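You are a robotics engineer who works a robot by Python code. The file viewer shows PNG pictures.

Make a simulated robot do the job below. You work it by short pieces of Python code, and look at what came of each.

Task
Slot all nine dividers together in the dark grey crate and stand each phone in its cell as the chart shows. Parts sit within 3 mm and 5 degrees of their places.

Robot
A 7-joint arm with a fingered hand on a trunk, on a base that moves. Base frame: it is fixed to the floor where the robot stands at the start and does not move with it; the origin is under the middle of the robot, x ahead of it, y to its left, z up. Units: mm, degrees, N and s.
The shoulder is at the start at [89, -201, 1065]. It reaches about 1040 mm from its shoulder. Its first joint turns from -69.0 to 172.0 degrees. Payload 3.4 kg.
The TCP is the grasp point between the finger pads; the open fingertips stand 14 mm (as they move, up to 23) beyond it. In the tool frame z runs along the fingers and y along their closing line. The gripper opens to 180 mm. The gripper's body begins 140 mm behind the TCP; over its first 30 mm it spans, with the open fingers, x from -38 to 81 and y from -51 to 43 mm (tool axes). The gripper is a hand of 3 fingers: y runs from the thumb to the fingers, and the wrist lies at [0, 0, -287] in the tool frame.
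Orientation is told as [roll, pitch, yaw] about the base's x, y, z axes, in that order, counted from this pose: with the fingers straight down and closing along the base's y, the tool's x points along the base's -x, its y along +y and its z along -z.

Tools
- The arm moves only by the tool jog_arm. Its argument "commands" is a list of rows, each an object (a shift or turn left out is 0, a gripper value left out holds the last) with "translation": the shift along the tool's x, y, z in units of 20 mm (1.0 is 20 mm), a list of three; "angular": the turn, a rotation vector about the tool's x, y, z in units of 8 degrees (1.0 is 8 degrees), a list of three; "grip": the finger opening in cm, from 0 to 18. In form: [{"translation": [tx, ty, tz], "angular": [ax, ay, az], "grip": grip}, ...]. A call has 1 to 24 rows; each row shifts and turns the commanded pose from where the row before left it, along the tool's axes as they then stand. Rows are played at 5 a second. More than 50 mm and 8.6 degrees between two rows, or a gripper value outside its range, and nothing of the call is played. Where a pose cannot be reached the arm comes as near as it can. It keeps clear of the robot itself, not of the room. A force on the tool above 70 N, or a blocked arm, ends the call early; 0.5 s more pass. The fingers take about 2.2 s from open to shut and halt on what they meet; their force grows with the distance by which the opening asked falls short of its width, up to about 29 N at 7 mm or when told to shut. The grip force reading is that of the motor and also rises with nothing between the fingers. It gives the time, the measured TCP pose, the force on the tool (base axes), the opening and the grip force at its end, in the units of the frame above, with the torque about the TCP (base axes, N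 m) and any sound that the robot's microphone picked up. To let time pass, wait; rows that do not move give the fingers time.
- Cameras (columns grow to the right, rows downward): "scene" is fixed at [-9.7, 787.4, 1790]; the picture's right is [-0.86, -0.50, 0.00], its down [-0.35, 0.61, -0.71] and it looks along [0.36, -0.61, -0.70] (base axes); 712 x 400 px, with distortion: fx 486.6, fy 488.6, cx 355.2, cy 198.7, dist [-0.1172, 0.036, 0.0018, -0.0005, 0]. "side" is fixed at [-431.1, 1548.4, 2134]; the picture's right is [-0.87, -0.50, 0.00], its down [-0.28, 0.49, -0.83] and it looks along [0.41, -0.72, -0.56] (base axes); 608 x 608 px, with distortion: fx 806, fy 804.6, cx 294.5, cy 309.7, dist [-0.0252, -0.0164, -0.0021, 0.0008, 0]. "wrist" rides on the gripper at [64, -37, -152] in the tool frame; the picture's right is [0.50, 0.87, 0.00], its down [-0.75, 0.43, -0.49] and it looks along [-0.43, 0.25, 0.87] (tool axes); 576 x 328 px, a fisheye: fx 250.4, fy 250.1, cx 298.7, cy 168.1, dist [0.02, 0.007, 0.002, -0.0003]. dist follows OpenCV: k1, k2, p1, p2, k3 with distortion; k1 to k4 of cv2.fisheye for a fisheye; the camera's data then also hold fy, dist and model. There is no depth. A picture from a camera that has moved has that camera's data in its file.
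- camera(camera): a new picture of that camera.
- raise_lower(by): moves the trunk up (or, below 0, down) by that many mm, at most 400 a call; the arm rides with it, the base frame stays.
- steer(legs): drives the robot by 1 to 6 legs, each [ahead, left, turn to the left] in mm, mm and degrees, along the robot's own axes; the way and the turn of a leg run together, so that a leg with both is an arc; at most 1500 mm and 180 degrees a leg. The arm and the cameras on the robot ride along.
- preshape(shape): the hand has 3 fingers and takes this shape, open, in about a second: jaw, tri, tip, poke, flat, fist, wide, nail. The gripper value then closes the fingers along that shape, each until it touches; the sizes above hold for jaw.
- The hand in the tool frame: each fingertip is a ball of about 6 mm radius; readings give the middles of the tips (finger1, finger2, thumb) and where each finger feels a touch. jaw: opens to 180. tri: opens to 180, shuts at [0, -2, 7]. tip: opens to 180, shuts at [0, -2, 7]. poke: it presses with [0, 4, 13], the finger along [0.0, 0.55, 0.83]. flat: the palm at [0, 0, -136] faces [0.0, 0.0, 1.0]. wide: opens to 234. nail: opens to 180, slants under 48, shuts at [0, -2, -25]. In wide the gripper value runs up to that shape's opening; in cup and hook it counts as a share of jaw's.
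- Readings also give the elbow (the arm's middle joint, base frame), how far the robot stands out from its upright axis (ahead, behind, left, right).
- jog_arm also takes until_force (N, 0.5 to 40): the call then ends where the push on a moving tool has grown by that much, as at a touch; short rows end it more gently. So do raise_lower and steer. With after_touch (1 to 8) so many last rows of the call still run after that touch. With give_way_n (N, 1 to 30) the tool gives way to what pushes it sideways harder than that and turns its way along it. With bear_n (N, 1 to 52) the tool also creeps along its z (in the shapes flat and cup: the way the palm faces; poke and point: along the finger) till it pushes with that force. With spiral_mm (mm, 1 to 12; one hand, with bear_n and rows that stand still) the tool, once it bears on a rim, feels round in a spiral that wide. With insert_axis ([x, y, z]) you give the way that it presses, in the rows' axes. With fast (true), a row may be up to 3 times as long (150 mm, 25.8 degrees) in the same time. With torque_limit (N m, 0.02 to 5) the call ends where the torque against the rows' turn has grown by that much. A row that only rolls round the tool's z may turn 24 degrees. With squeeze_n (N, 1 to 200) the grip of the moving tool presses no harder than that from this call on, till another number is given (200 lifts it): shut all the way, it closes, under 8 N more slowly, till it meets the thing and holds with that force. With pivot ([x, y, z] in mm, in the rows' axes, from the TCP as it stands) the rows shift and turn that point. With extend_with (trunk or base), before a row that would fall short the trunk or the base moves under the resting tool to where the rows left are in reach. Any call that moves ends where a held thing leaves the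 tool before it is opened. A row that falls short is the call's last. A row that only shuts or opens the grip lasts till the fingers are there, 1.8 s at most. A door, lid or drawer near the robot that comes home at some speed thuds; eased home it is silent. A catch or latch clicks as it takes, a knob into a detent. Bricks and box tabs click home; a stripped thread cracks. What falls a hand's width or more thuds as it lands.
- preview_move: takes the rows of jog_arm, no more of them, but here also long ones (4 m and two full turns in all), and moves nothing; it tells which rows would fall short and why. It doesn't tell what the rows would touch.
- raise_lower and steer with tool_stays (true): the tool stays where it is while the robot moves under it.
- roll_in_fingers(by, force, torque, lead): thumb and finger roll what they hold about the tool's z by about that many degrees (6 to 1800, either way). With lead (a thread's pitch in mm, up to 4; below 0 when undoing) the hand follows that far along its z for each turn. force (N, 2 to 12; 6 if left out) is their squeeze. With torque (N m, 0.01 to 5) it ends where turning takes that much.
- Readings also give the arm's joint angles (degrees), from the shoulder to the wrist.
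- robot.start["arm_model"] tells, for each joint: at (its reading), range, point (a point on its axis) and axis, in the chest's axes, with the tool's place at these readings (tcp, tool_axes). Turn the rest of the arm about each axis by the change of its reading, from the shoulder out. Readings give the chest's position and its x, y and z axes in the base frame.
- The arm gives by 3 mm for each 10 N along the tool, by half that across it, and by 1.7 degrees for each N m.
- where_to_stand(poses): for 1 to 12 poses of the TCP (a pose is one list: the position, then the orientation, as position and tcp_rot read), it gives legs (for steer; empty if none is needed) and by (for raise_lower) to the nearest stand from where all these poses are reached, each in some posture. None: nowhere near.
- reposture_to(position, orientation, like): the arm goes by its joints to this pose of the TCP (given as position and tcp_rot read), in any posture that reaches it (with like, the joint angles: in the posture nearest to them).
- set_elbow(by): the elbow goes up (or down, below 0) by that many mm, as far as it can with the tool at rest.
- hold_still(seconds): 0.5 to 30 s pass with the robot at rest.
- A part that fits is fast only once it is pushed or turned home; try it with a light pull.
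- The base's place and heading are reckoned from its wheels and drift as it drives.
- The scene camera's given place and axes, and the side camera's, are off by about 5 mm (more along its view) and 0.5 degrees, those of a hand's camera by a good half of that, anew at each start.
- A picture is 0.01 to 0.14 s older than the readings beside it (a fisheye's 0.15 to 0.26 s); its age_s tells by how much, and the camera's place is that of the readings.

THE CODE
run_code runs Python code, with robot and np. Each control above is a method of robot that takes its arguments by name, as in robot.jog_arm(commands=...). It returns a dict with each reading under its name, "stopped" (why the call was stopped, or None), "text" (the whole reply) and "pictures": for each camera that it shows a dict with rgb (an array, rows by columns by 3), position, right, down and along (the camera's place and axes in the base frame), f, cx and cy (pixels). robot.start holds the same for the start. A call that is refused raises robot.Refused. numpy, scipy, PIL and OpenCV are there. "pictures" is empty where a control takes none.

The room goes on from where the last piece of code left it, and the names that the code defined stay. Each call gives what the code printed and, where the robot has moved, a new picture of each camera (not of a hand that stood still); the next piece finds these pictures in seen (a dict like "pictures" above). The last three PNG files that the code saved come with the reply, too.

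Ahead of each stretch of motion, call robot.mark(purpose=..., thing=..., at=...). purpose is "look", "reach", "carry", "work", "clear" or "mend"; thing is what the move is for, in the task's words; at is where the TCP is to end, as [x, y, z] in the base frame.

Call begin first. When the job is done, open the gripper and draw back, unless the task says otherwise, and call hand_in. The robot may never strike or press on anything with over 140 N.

Request:
begin()

```text
The code runs in /workdir/runs/start0.
time_s: 0.0
position: [378.3, -234.2, 992.7]
tcp_rot: [-0.1, 0.1, 0.0]
contact_force: [-0.4, -0.1, 0.4]
wrist_torque: [-0.01, -0.01, -0.01]
width: 180.0
finger_force: 0.1
shape: jaw
fingertips: [[82.3, 47.5, 6.8], [-82.8, 47.5, 7.0], [0.4, -95.9, 6.9]]
joint angles: [115.4, 63.5, -66.3, 122.8, -65.1, 115.2, 156.1]
elbow: [277.7, -530.7, 1117.0]
trunk travel left (down, up): [-175.0, 367.0]
robot x, y, heading: [0.6, 0.5, -0.0]
stands out: [491.0, 255.0, 235.0, 616.0]
chest position: [73.0, -5.0, 1069.1]
chest axes: [[0.9723, 0.0012, -0.2337], [0.0, 1.0, 0.0049], [0.2337, -0.0048, 0.9723]]
at 0 s; pictures: scene, wrist, side
```

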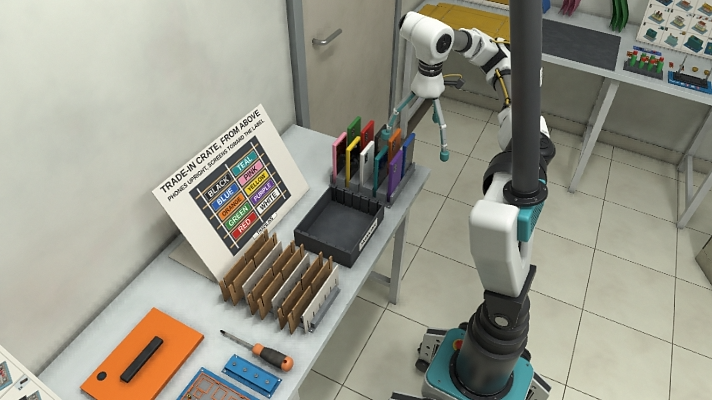

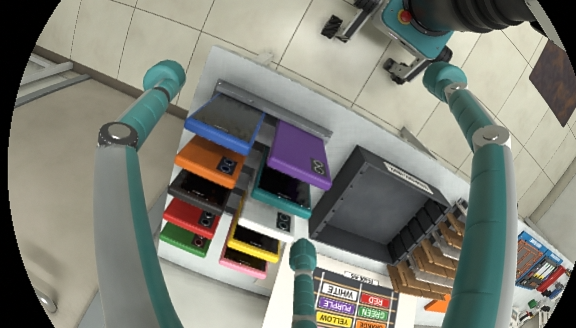

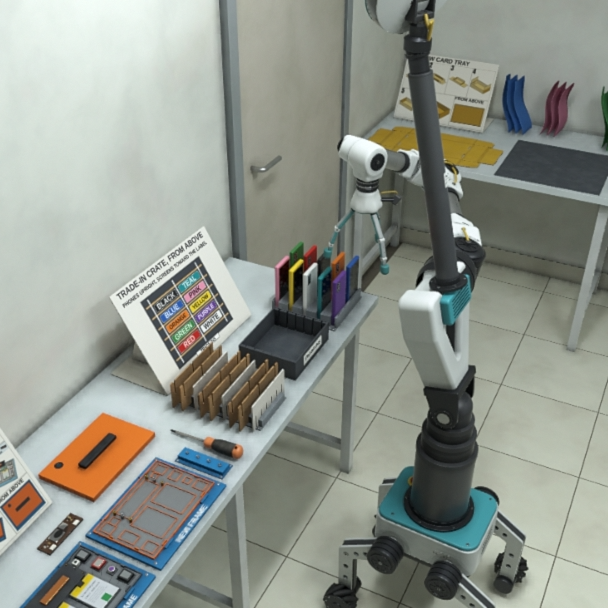

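```python
import numpy as np, cv2
from PIL import Image
S=robot.start
print({k:v for k,v in S.items() if k not in('pictures','text')})
for c,p in S['pictures'].items():
    print(c,{k:v for k,v in p.items() if k!='rgb'})
def crop(im,box,s,name):
    x0,y0,x1,y1=box
    o=cv2.resize(im[y0:y1,x0:x1],None,fx=s,fy=s,interpolation=cv2.INTER_CUBIC)
    Image.fromarray(o).save(name)
P=S['pictures']
crop(P['scene']['rgb'],(140,90,440,350),4,'a.png')
crop(P['side']['rgb'],(100,215,390,445),4,'b.png')
crop(P['wrist']['rgb'],(130,30,500,328),3.5,'c.png')
```

```text
{'stopped': None, 'time_s': 0.0, 'position': [378.3, -234.2, 992.7], 'tcp_rot': [-0.1, 0.1, 0.0], 'contact_force': [-0.4, -0.1, 0.4], 'wrist_torque': [-0.01, -0.01, -0.01], 'width': 180.0, 'finger_force': 0.1, 'shape': 'jaw', 'fingertips': [[82.3, 47.5, 6.8], [-82.8, 47.5, 7.0], [0.4, -95.9, 6.9]], 'joint angles': [115.4, 63.5, -66.3, 122.8, -65.1, 115.2, 156.1], 'elbow': [277.7, -530.7, 1117.0], 'trunk travel left (down, up)': [-175.0, 367.0], 'robot x, y, heading': [0.6, 0.5, -0.0], 'stands out': [491.0, 255.0, 235.0, 616.0], 'chest position': [73.0, -5.0, 1069.1], 'chest axes': [[0.9723, 0.0012, -0.2337], [0.0, 1.0, 0.0049], [0.2337, -0.0048, 0.9723]], 'arm_model': {'at': [115.41, 63.46, -66.32, 122.81, -65.14, 115.23, 156.06], 'range': [[-66.0, 170.0], [-23.0, 147.0], [-147.0, 147.0], [2.0, 144.0], [-164.0, 164.0], [-115.0, 115.0], [-172.0, 172.0]], 'point': [[15.9, -120.8, 0.5], [15.8, -195.7, 0.9], [62.2, -298.9, 23.7], [188.6, -526.6, 99.8], [238.6, -449.1, 173.7], [241.9, -221.5, 278.3], [254.9, -222.0, 224.9]], 'axis': [[-0.0012, -1.0, 0.0048], [0.4324, -0.0048, -0.9017], [0.4019, -0.8941, 0.1975], [-0.7202, -0.1754, 0.6713], [0.2576, 0.8307, 0.4935], [-0.8872, 0.4056, -0.2196], [0.2363, -0.0092, -0.9716]], 'slides':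 [False, False, False, False, False, False, False], 'tcp': [309.8, -224.2, -0.8], 'tool_axes': [[-0.9717, -0.0001, -0.2363], [0.0021, 1.0, -0.009], [0.2363, -0.0092, -0.9716]]}}
scene {'position': array([  -9.7,  787.4, 1790. ]), 'right': array([-0.8636, -0.5041,  0.    ]), 'down': array([-0.3546,  0.6074, -0.7108]), 'along': array([ 0.3583, -0.6139, -0.7034]), 'f': 486.6, 'cx': 355.2, 'cy': 198.7, 'fy': 488.6, 'dist': array([-0.1172,  0.036 ,  0.0018, -0.0005,  0.    ]), 'model': 'radial', 'age_s': 0.092}
wrist {'position': array([ 313.9, -271.2, 1144.4]), 'right': array([-5.001e-01,  8.660e-01,  4.000e-04]), 'down': array([0.754 , 0.4352, 0.492 ]), 'along': array([ 0.4258,  0.2463, -0.8706]), 'f': 250.4, 'cx': 298.7, 'cy': 168.1, 'fy': 250.1, 'dist': array([ 0.02  ,  0.007 ,  0.002 , -0.0003]), 'model': 'fisheye', 'age_s': 0.2}
side {'position': array([-431.1, 1548.4, 2134. ]), 'right': array([-0.8685, -0.4958,  0.    ]), 'down': array([-0.2799,  0.4903, -0.8254]), 'along': array([ 0.4092, -0.7168, -0.5646]), 'f': 806.0, 'cx': 294.5, 'cy': 309.7, 'fy': 804.6, 'dist': array([-0.0252, -0.0164, -0.0021,  0.0008,  0.    ]), 'model': 'radial', 'age_s': 0.09}
at 0 s; pictures: a.png, b.png, c.png
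```

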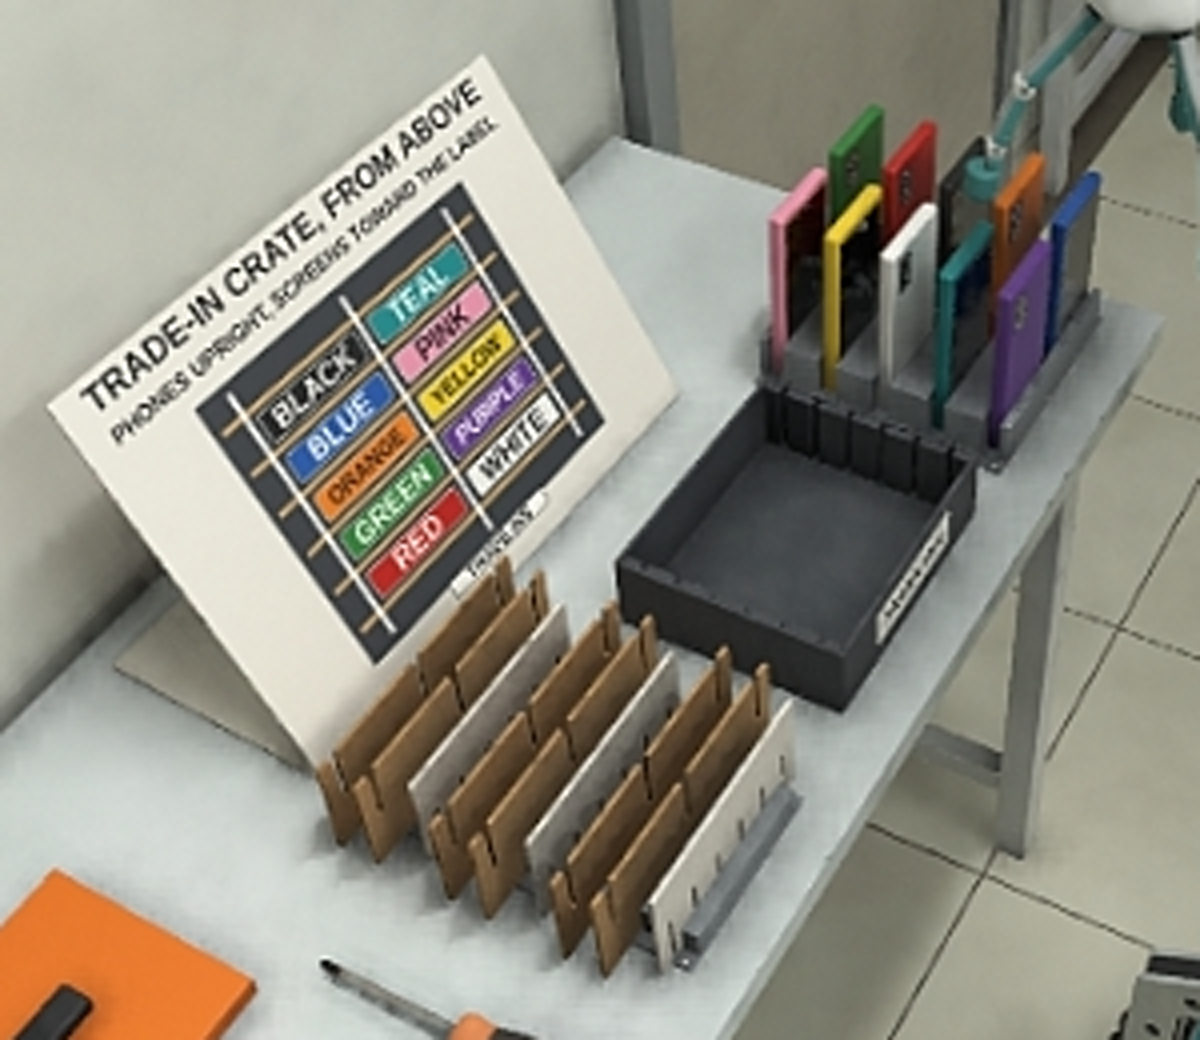

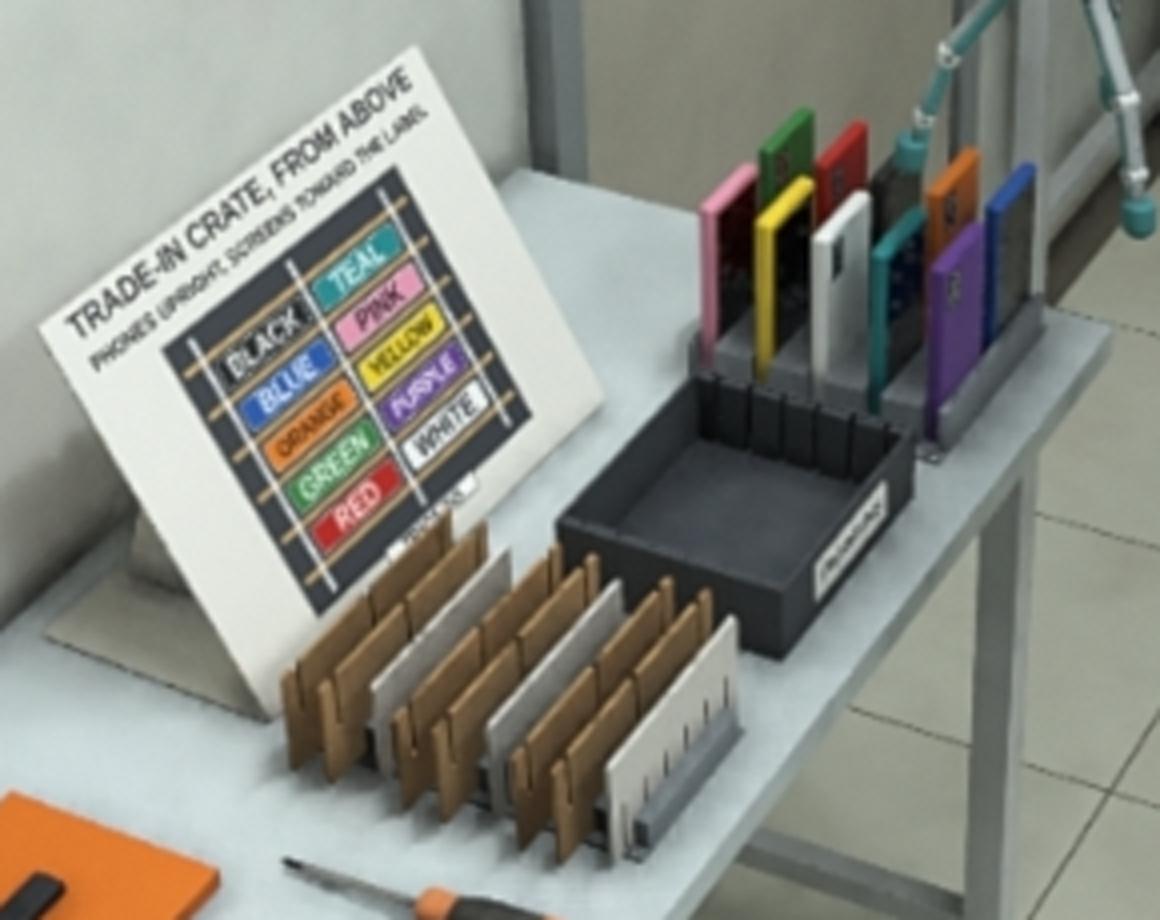

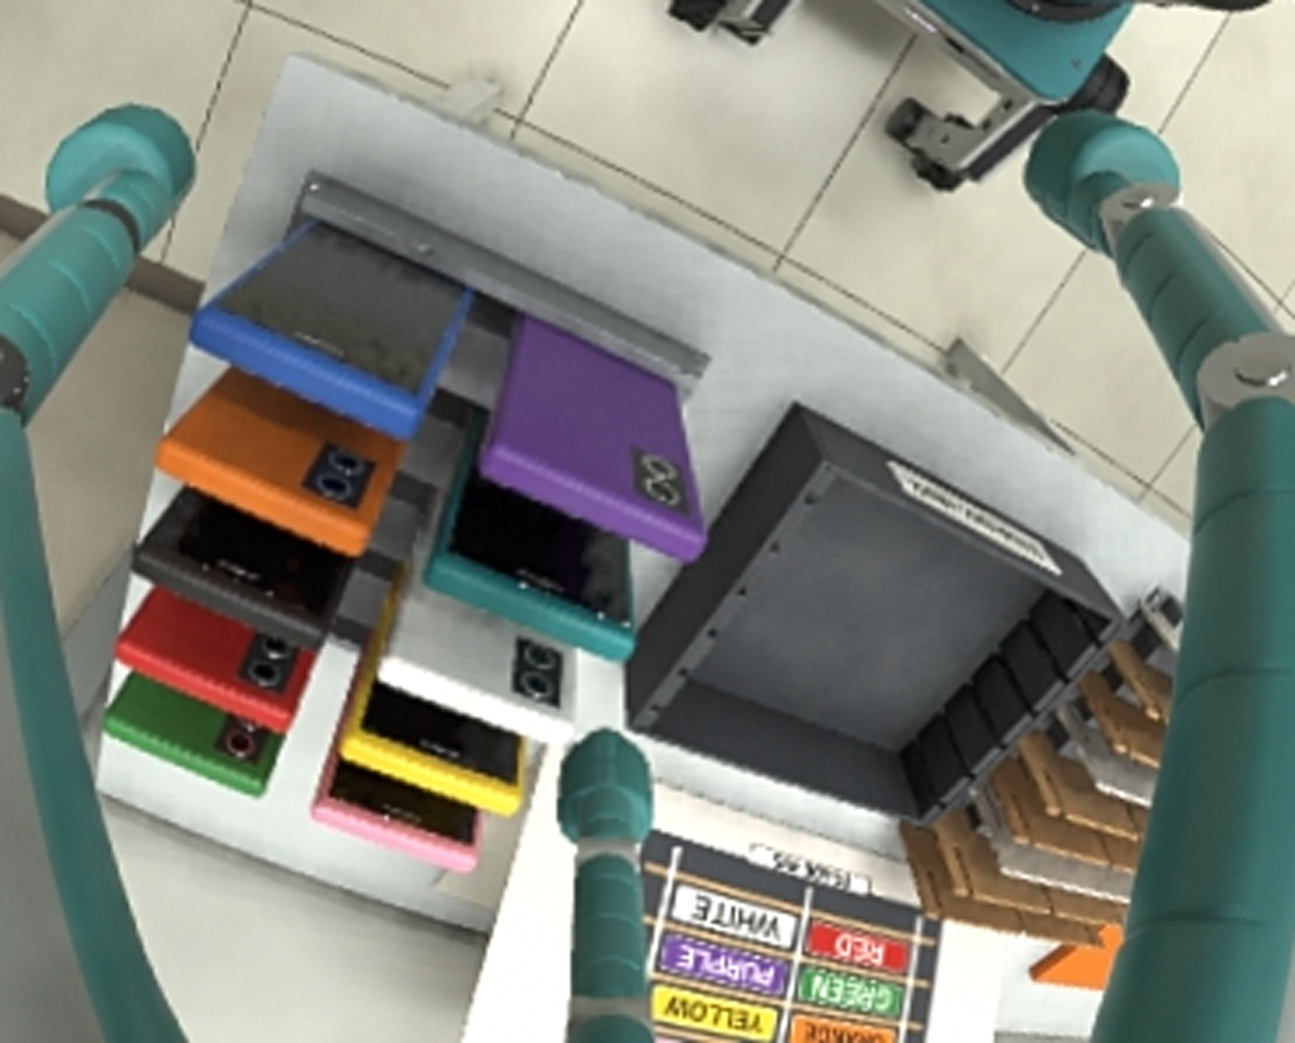

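```python
from scipy.optimize import least_squares
from scipy.spatial.transform import Rotation as Rot
def camR(c): return np.array([c['right'],c['down'],c['along']],float)
def proj(c,X):
    X=np.atleast_2d(np.array(X,float)); Y=(X-c['position'])@camR(c).T
    d=c['dist']
    if c['model']=='fisheye':
        r=np.hypot(Y[:,0],Y[:,1]); th=np.arctan2(r,Y[:,2])
        td=th*(1+d[0]*th**2+d[1]*th**4+d[2]*th**6+d[3]*th**8)
        x=Y[:,0]/np.maximum(r,1e-9)*td; y=Y[:,1]/np.maximum(r,1e-9)*td
    else:
        a=Y[:,0]/Y[:,2]; b=Y[:,1]/Y[:,2]; r2=a*a+b*b
        k=1+d[0]*r2+d[1]*r2**2+d[4]*r2**3
        x=a*k+2*d[2]*a*b+d[3]*(r2+2*a*a); y=b*k+d[2]*(r2+2*b*b)+2*d[3]*a*b
    return np.stack([c['f']*x+c['cx'],c['fy']*y+c['cy']],1)
def ray(c,uv):
    u,v=uv; x=(u-c['cx'])/c['f']; y=(v-c['cy'])/c['fy']; d=c['dist']
    if c['model']=='fisheye':
        td=np.hypot(x,y); th=td
        for i in range(30): th=td/(1+d[0]*th**2+d[1]*th**4+d[2]*th**6+d[3]*th**8)
        r=np.array([x/td*np.sin(th),y/td*np.sin(th),np.cos(th)])
    else:
        a,b=x,y
        for i in range(30):
            r2=a*a+b*b; k=1+d[0]*r2+d[1]*r2**2+d[4]*r2**3
            a=(x-2*d[2]*a*b-d[3]*(r2+2*a*a))/k; b=(y-d[2]*(r2+2*b*b)-2*d[3]*a*b)/k
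        r=np.array([a,b,1.]); r/=np.linalg.norm(r)
    r=r@camR(c); return r/np.linalg.norm(r)
def onz(c,uv,z):
    r=ray(c,uv); return c['position']+r*(z-c['position'][2])/r[2]
def tri(obs):
    A=np.zeros((3,3)); b=np.zeros(3)
    for c,uv in obs:
        r=ray(c,uv); M=np.eye(3)-np.outer(r,r); A+=M; b+=M@c['position']
    X=np.linalg.solve(A,b)
    return X.round(1),[ (proj(c,X)[0]-uv).round(1).tolist() for c,uv in obs]
def zoom(c,box,s,name,gamma=1.0,pts=None,lines=None,grid=10):
    im=c['rgb'] if isinstance(c,dict) else c
    x0,y0,x1,y1=box
    o=cv2.resize(im[y0:y1,x0:x1],None,fx=s,fy=s,interpolation=cv2.INTER_CUBIC)
    o=(255*(o/255.)**gamma).astype(np.uint8).copy()
    T=lambda p:(int(round((p[0]-x0+.5)*s-.5)),int(round((p[1]-y0+.5)*s-.5)))
    if grid:
        for x in range((x0+grid-1)//grid*grid,x1,grid):
            X=T((x,0))[0]; cv2.line(o,(X,0),(X,8),(255,0,0),1); cv2.putText(o,str(x),(X-12,20),0,0.4,(255,0,0),1)
        for y in range((y0+grid-1)//grid*grid,y1,grid):
            Y=T((0,y))[1]; cv2.line(o,(0,Y),(8,Y),(255,0,0),1); cv2.putText(o,str(y),(10,Y+4),0,0.4,(255,0,0),1)
    if pts is not None:
        for p in proj(c,pts): cv2.circle(o,T(p),2,(0,255,0),-1)
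    if lines is not None:
        for a,b in lines:
            q=proj(c,np.linspace(a,b,12))
            for i in range(11): cv2.line(o,T(q[i]),T(q[i+1]),(0,255,0),1,cv2.LINE_AA)
    Image.fromarray(o).save(name)
P0=P
a=robot.camera(camera='wrist'); print(a.keys())
print(np.abs(a['pictures']['wrist']['rgb'].astype(float)-P['wrist']['rgb']).mean())
zoom(P['scene'],(285,175,395,275),10,'a.png',0.6)
zoom(P['side'],(230,295,340,390),10,'b.png',0.6)
zoom(P['wrist'],(300,135,460,275),8,'c.png',0.6)
```

```text
dict_keys(['stopped', 'text', 'taken', 'pictures'])
9.169140272131887
at 0 s; pictures: a.png, b.png, c.png
```

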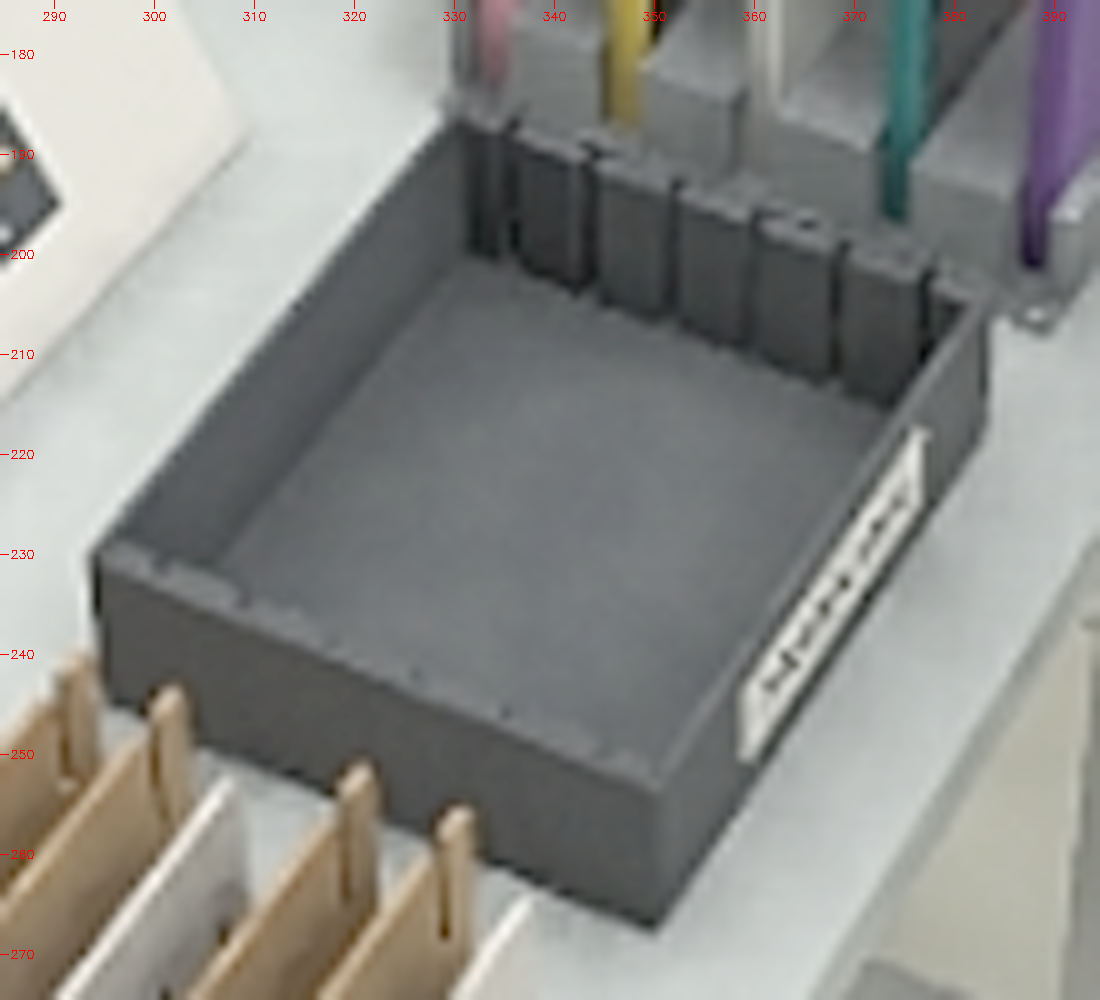

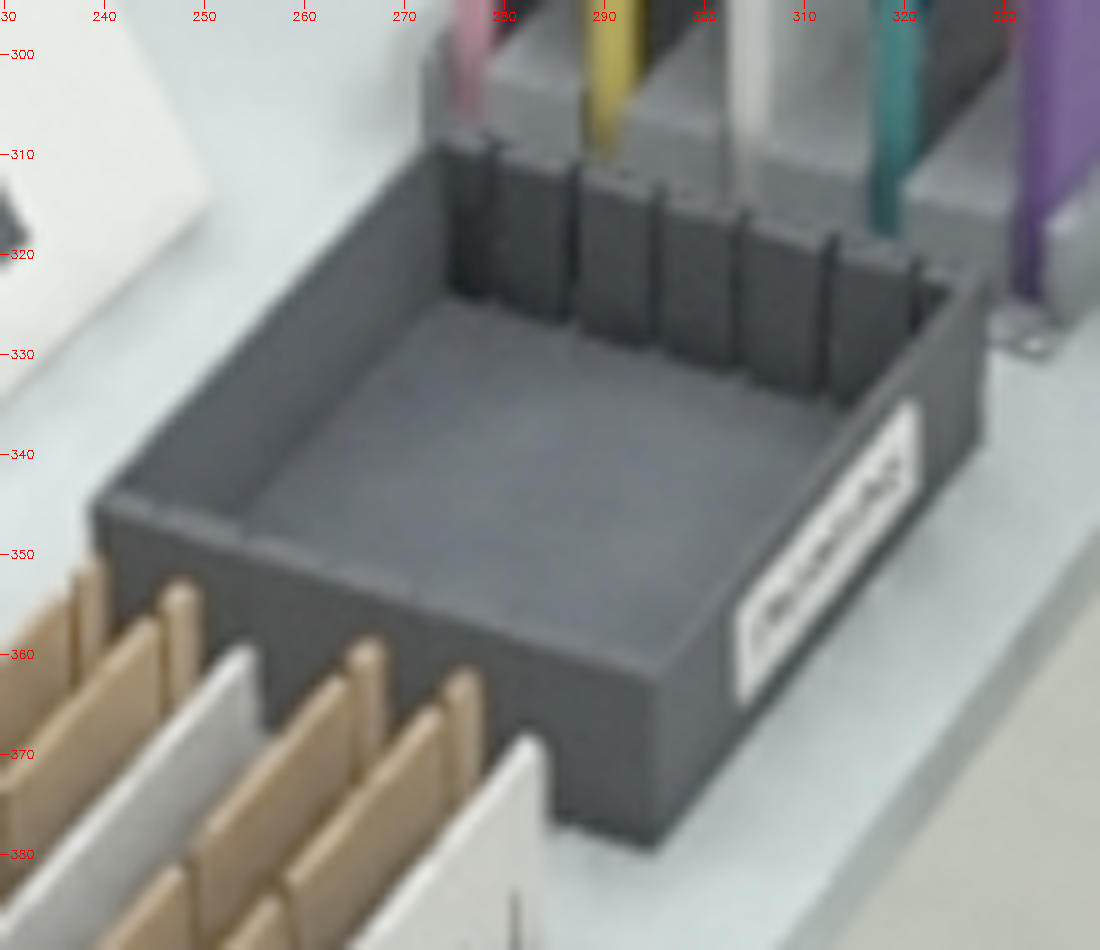

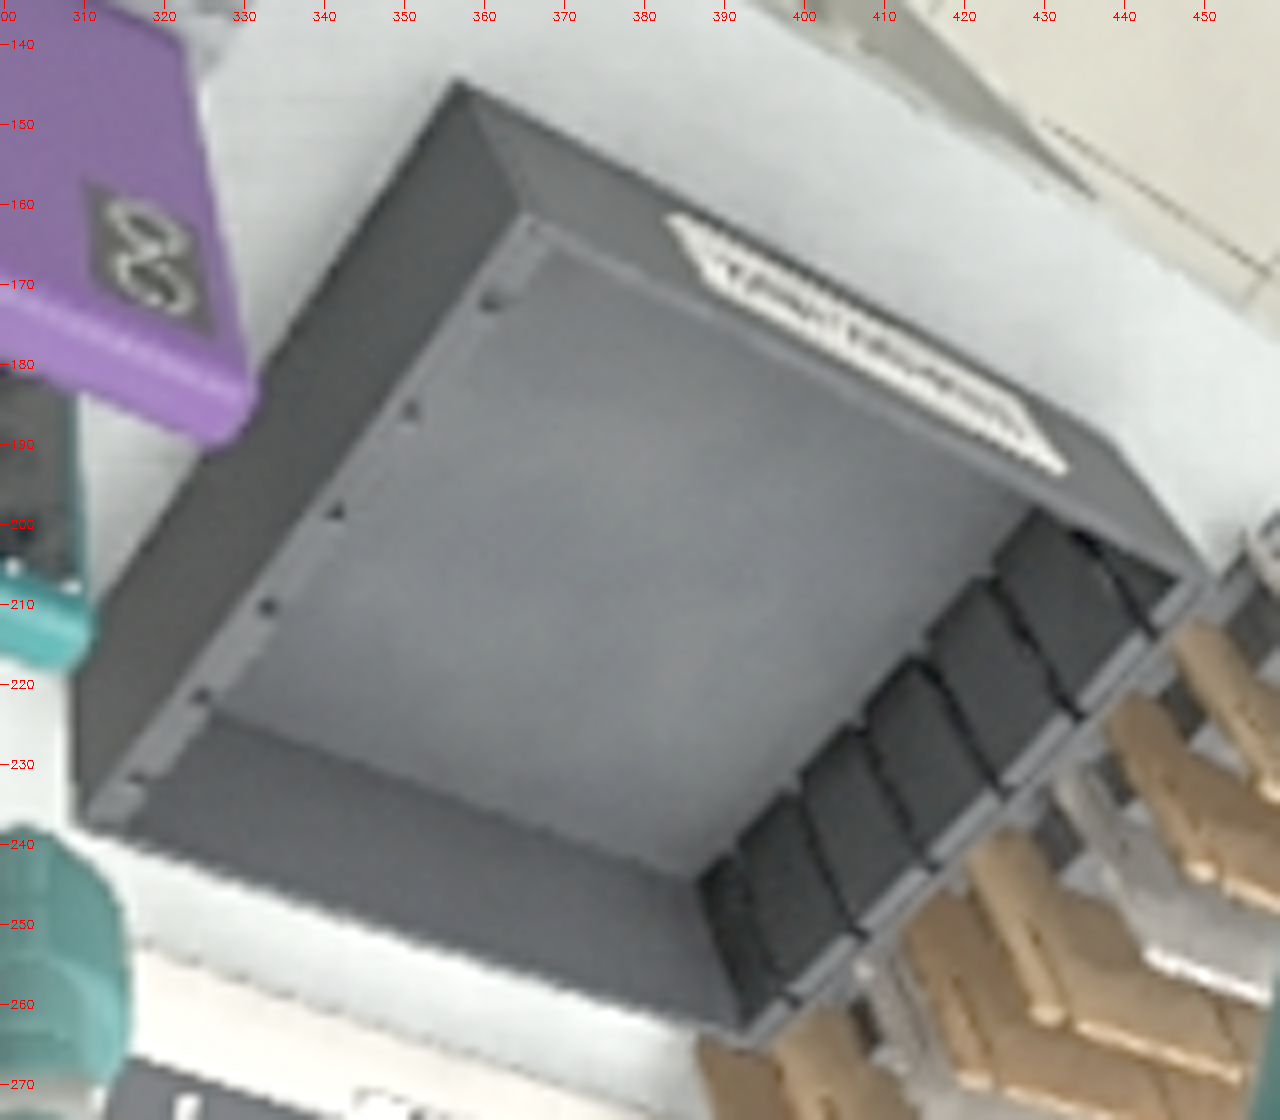

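```python
def snap(cam,n=6):
    L=[robot.camera(camera=cam)['pictures'][cam] for i in range(n)]
    c=dict(L[-1]); c['rgb']=np.clip(np.mean([l['rgb'].astype(float) for l in L],0)+.5,0,255).astype(np.uint8)
    c['raw']=[l['rgb'] for l in L]
    return c
W0=snap('wrist');SC0=snap('scene');SD0=snap('side')
for c in (W0,SC0,SD0): print([ (r.mean().round(1), np.abs(r.astype(float)-c['raw'][0]).mean().round(2)) for r in c['raw']])
def Z(box,s): return lambda X,Y:(box[0]+(X+.5)/s-.5,box[1]+(Y+.5)/s-.5)
za=Z((285,175),10);zb=Z((230,295),10);zc=Z((300,135),8)
for n,a,b,c in [('top x- y+',(655,795),(657,682),(1208,578)),('top x- y-',(990,300),(985,272),(524,212)),('top x+ y-',(455,112),(432,140),(78,828)),('top x+ y+',(90,555),(88,508),(745,1050)),('bot x- y-',(985,435),(982,440),(458,78))]:
    print(n,tri([(SC0,za(*a)),(SD0,zb(*b)),(W0,zc(*c))]))
print(tri([(SC0,za(655,932)),(SD0,zb(655,855)),(W0,zc(1110,438))]))
zoom(SC0,(210,220,350,345),9,'a.png',0.8)
zoom(SD0,(160,335,295,440),9,'b.png',0.8)
zoom(W0,(380,190,480,310),9,'c.png',0.8)
```

```text
[(np.float64(121.1), np.float64(0.0)), (np.float64(128.7), np.float64(7.64)), (np.float64(118.3), np.float64(2.89)), (np.float64(123.8), np.float64(2.68)), (np.float64(124.7), np.float64(3.62)), (np.float64(114.9), np.float64(6.26))]
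[(np.float64(147.0), np.float64(0.0)), (np.float64(147.0), np.float64(0.81)), (np.float64(147.0), np.float64(0.81)), (np.float64(147.0), np.float64(0.81)), (np.float64(147.0), np.float64(0.81)), (np.float64(147.0), np.float64(0.81))]
[(np.float64(144.7), np.float64(0.0)), (np.float64(144.7), np.float64(0.8)), (np.float64(144.7), np.float64(0.8)), (np.float64(144.7), np.float64(0.8)), (np.float64(144.7), np.float64(0.8)), (np.float64(144.7), np.float64(0.8))]
top x- y+ (array([396.8, 109.2, 821.7]), [[1.5, -3.4], [-2.8, 2.5], [1.8, -1.8]])
top x- y- (array([408.6, -97.7, 818.6]), [[1.7, -4.2], [-2.7, 3.4], [2.1, -1.9]])
top x+ y- (array([583.4, -87.4, 816.1]), [[1.0, -3.9], [-2.5, 1.8], [2.7, -3.3]])
top x+ y+ (array([571. , 114.9, 821.2]), [[1.1, -3.5], [-2.8, 1.3], [2.2, -2.9]])
bot x- y- (array([408.2, -99. , 760.2]), [[1.6, -3.7], [-2.5, 3.1], [1.7, -1.4]])
(array([396.5, 109.9, 764.1]), [[1.6, -3.0], [-2.6, 2.3], [1.4, -1.2]])
at 0 s; pictures: a.png, b.png, c.png
```

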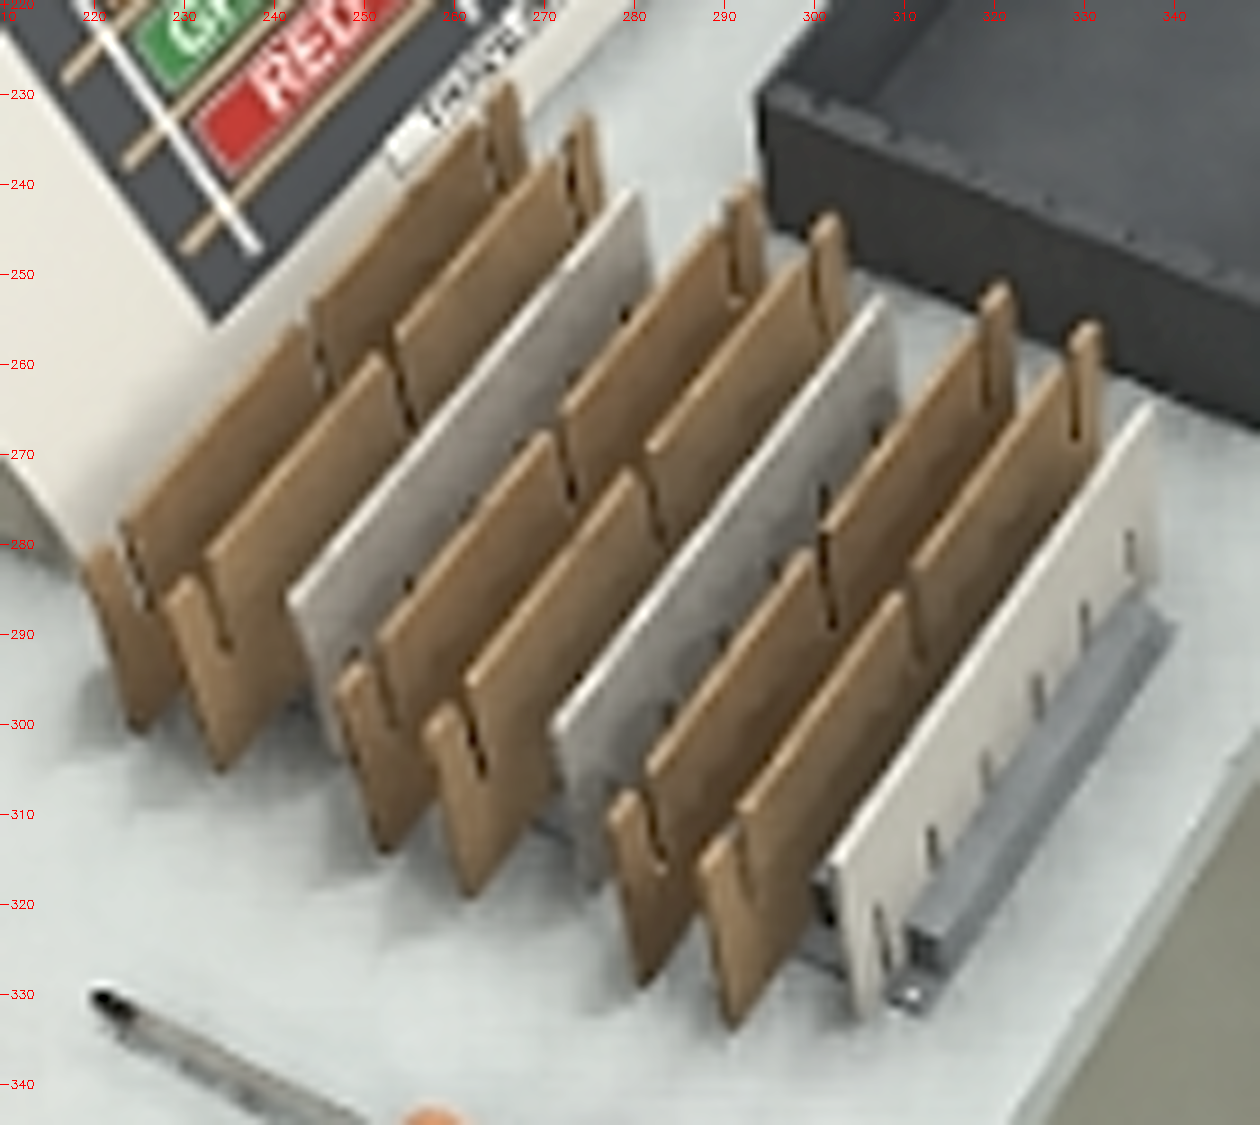

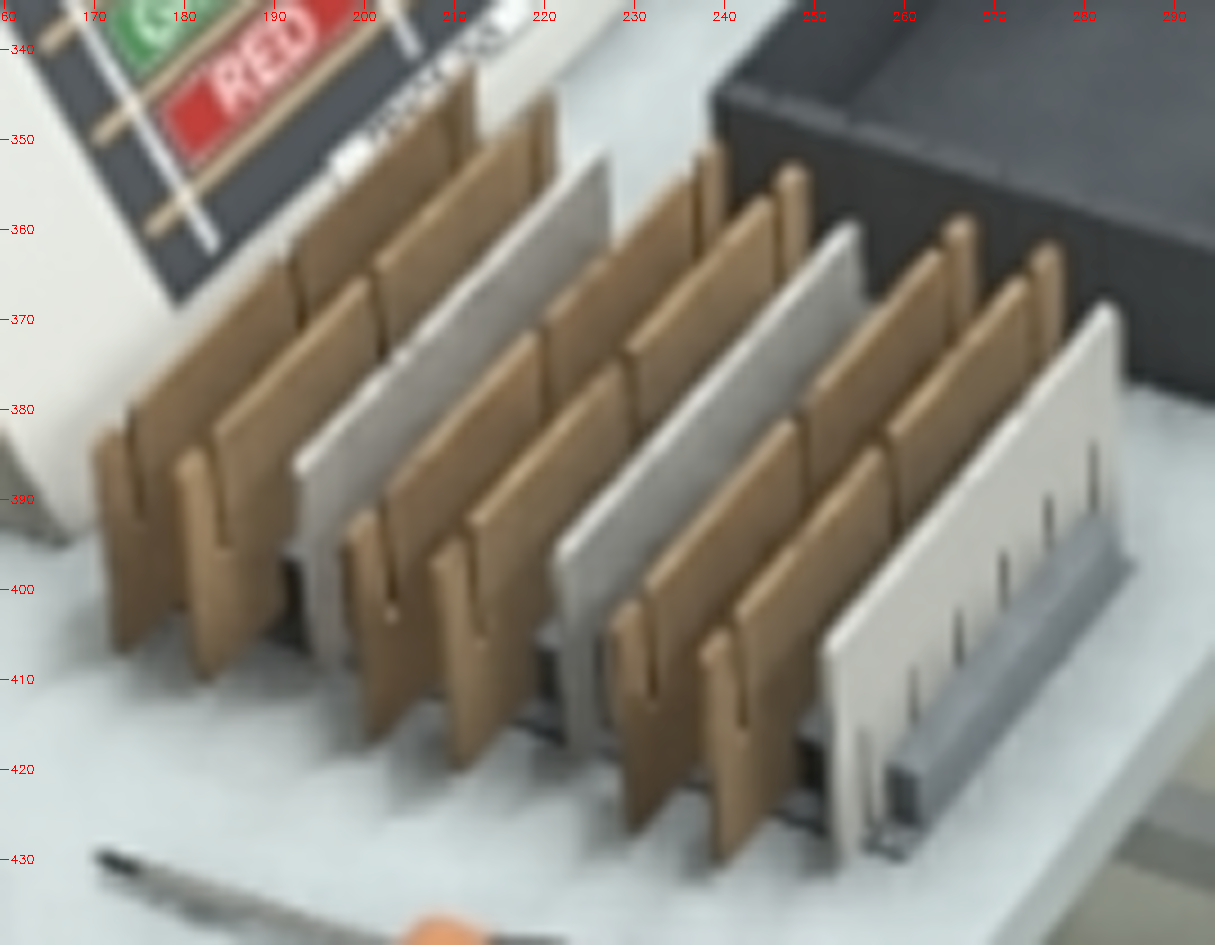

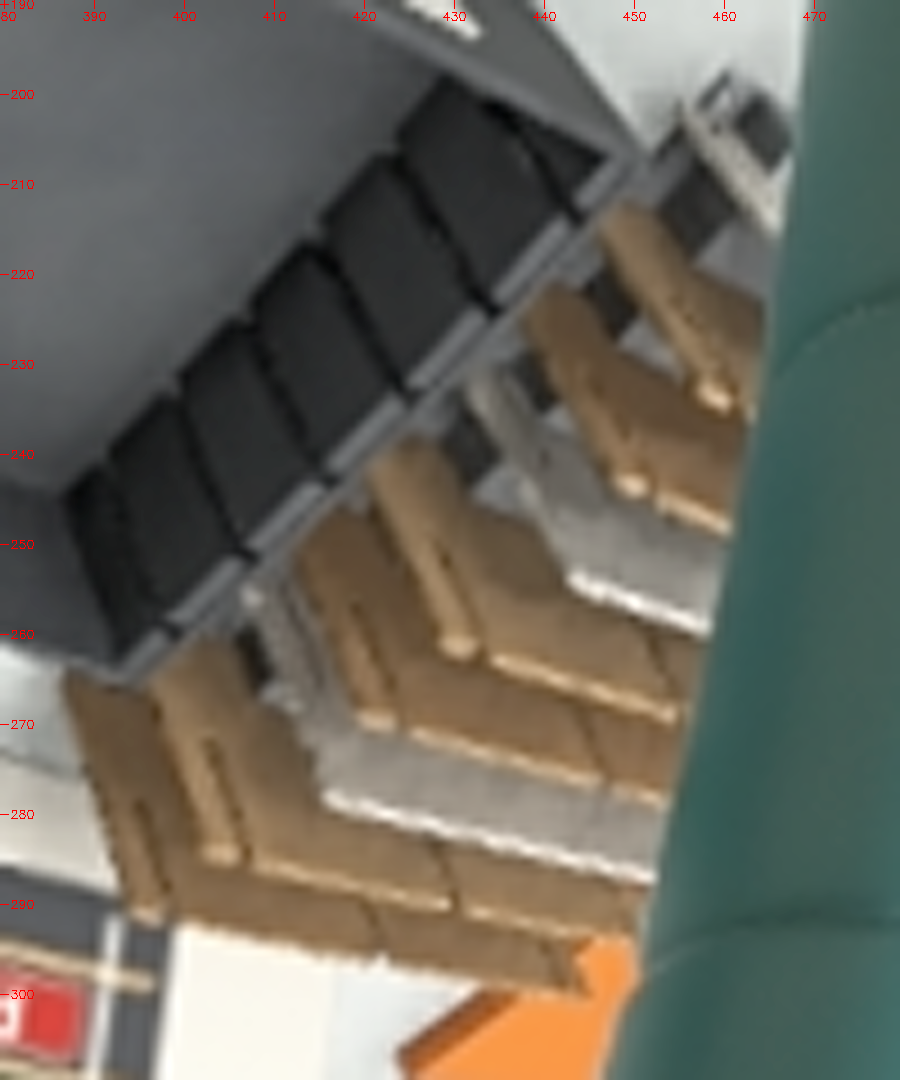

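```python
R0=np.diag([-1.,1,-1])
def Rtool(rot): return Rot.from_euler('xyz',rot,degrees=True).as_matrix()@R0
def rotof(R): return Rot.from_matrix(R@R0.T).as_euler('xyz',degrees=True)
Rt=Rtool(S['tcp_rot']); tips=np.array(S['position'])+np.array(S['fingertips'])@Rt.T
print(tips)
print((W0['position']-S['position'])@Rt, camR(W0)@Rt)
zoom(SC0,(370,50,470,175),9,'a.png',0.8,pts=tips)
zoom(SD0,(305,170,405,290),9,'b.png',0.8,pts=tips)
zoom(W0,(0,0,576,328),2.5,'c.png',0.8,pts=tips,grid=50)
```

```text
[[ 295.98811244 -186.71194058  985.96075827]
 [ 461.08751192 -186.71228965  985.47260516]
 [ 377.88824999 -330.1118967   985.96809589]]
[  64.66466823  -37.26451338 -151.52256177] [[ 0.50009994  0.86599951 -0.00103862]
 [-0.75314015  0.43433834 -0.49407404]
 [-0.42731883  0.24781781  0.86942431]]
at 0 s; pictures: a.png, b.png, c.png
```

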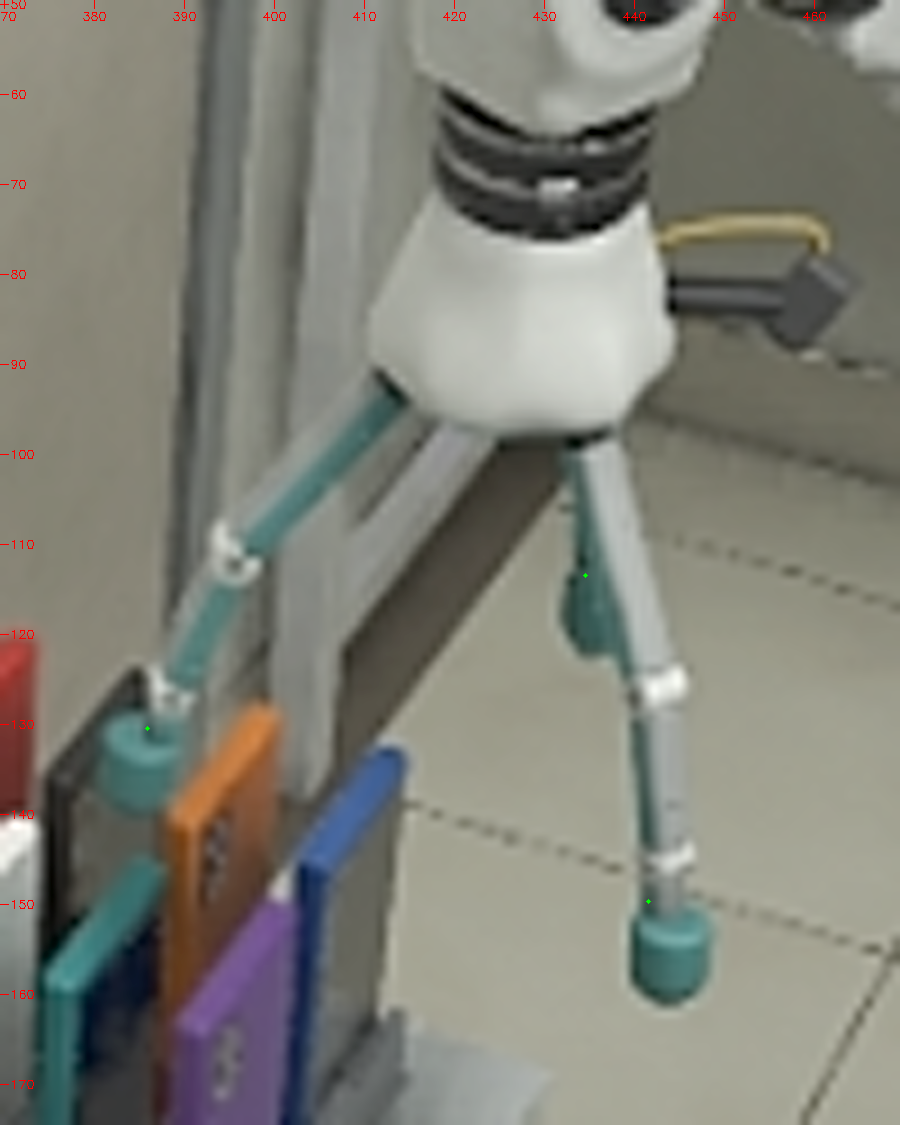

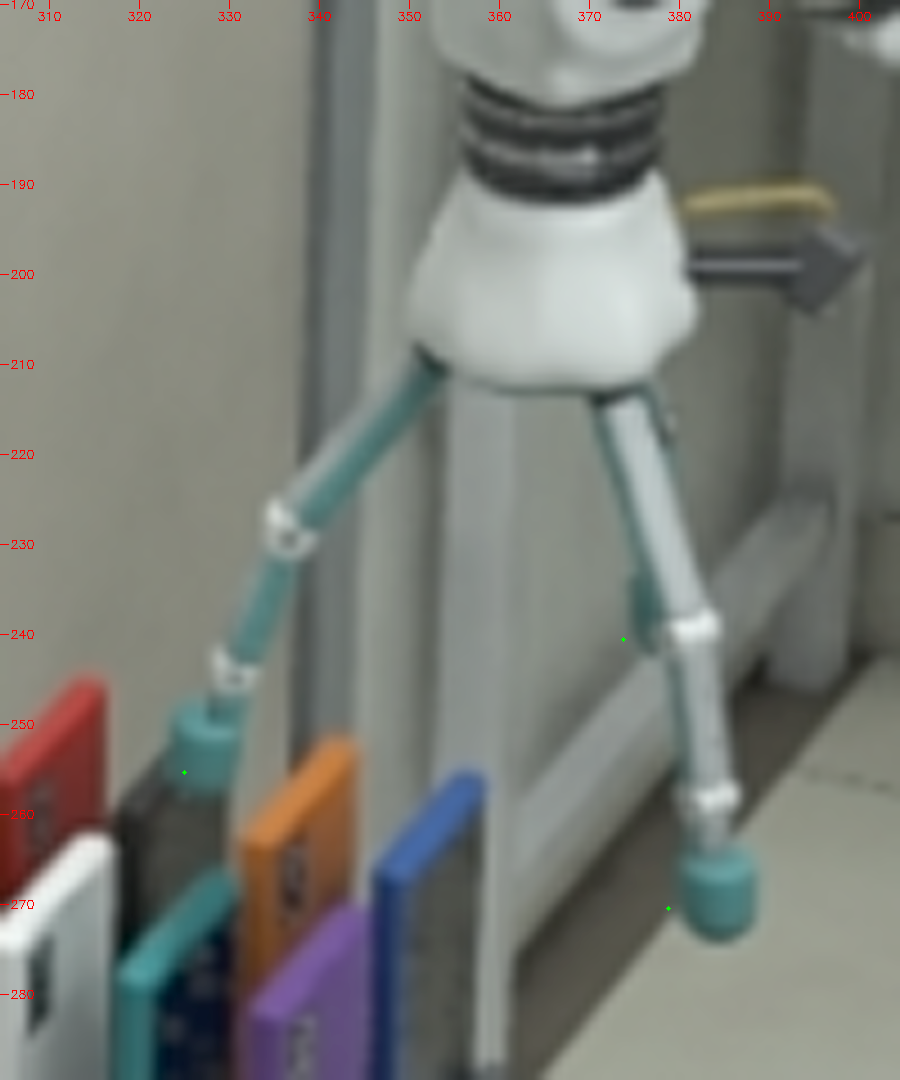

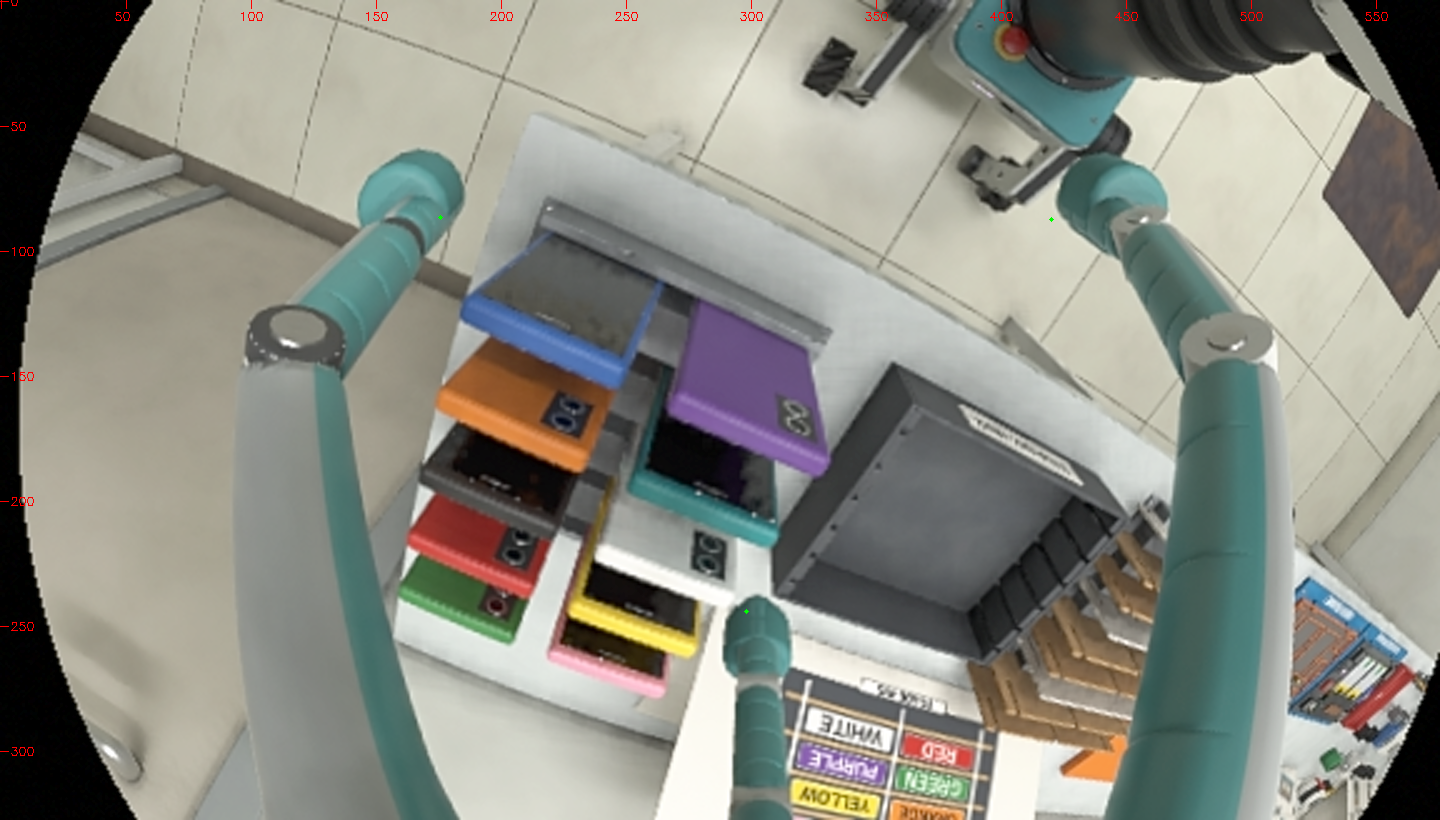

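```python
zoom(SC0,(320,110,435,215),10,'a.png',0.8)
zoom(SD0,(265,235,385,335),10,'b.png',0.8)
zoom(W0,(150,35,345,290),5,'c.png',0.8)
```

```text
at 0 s; pictures: a.png, b.png, c.png
```

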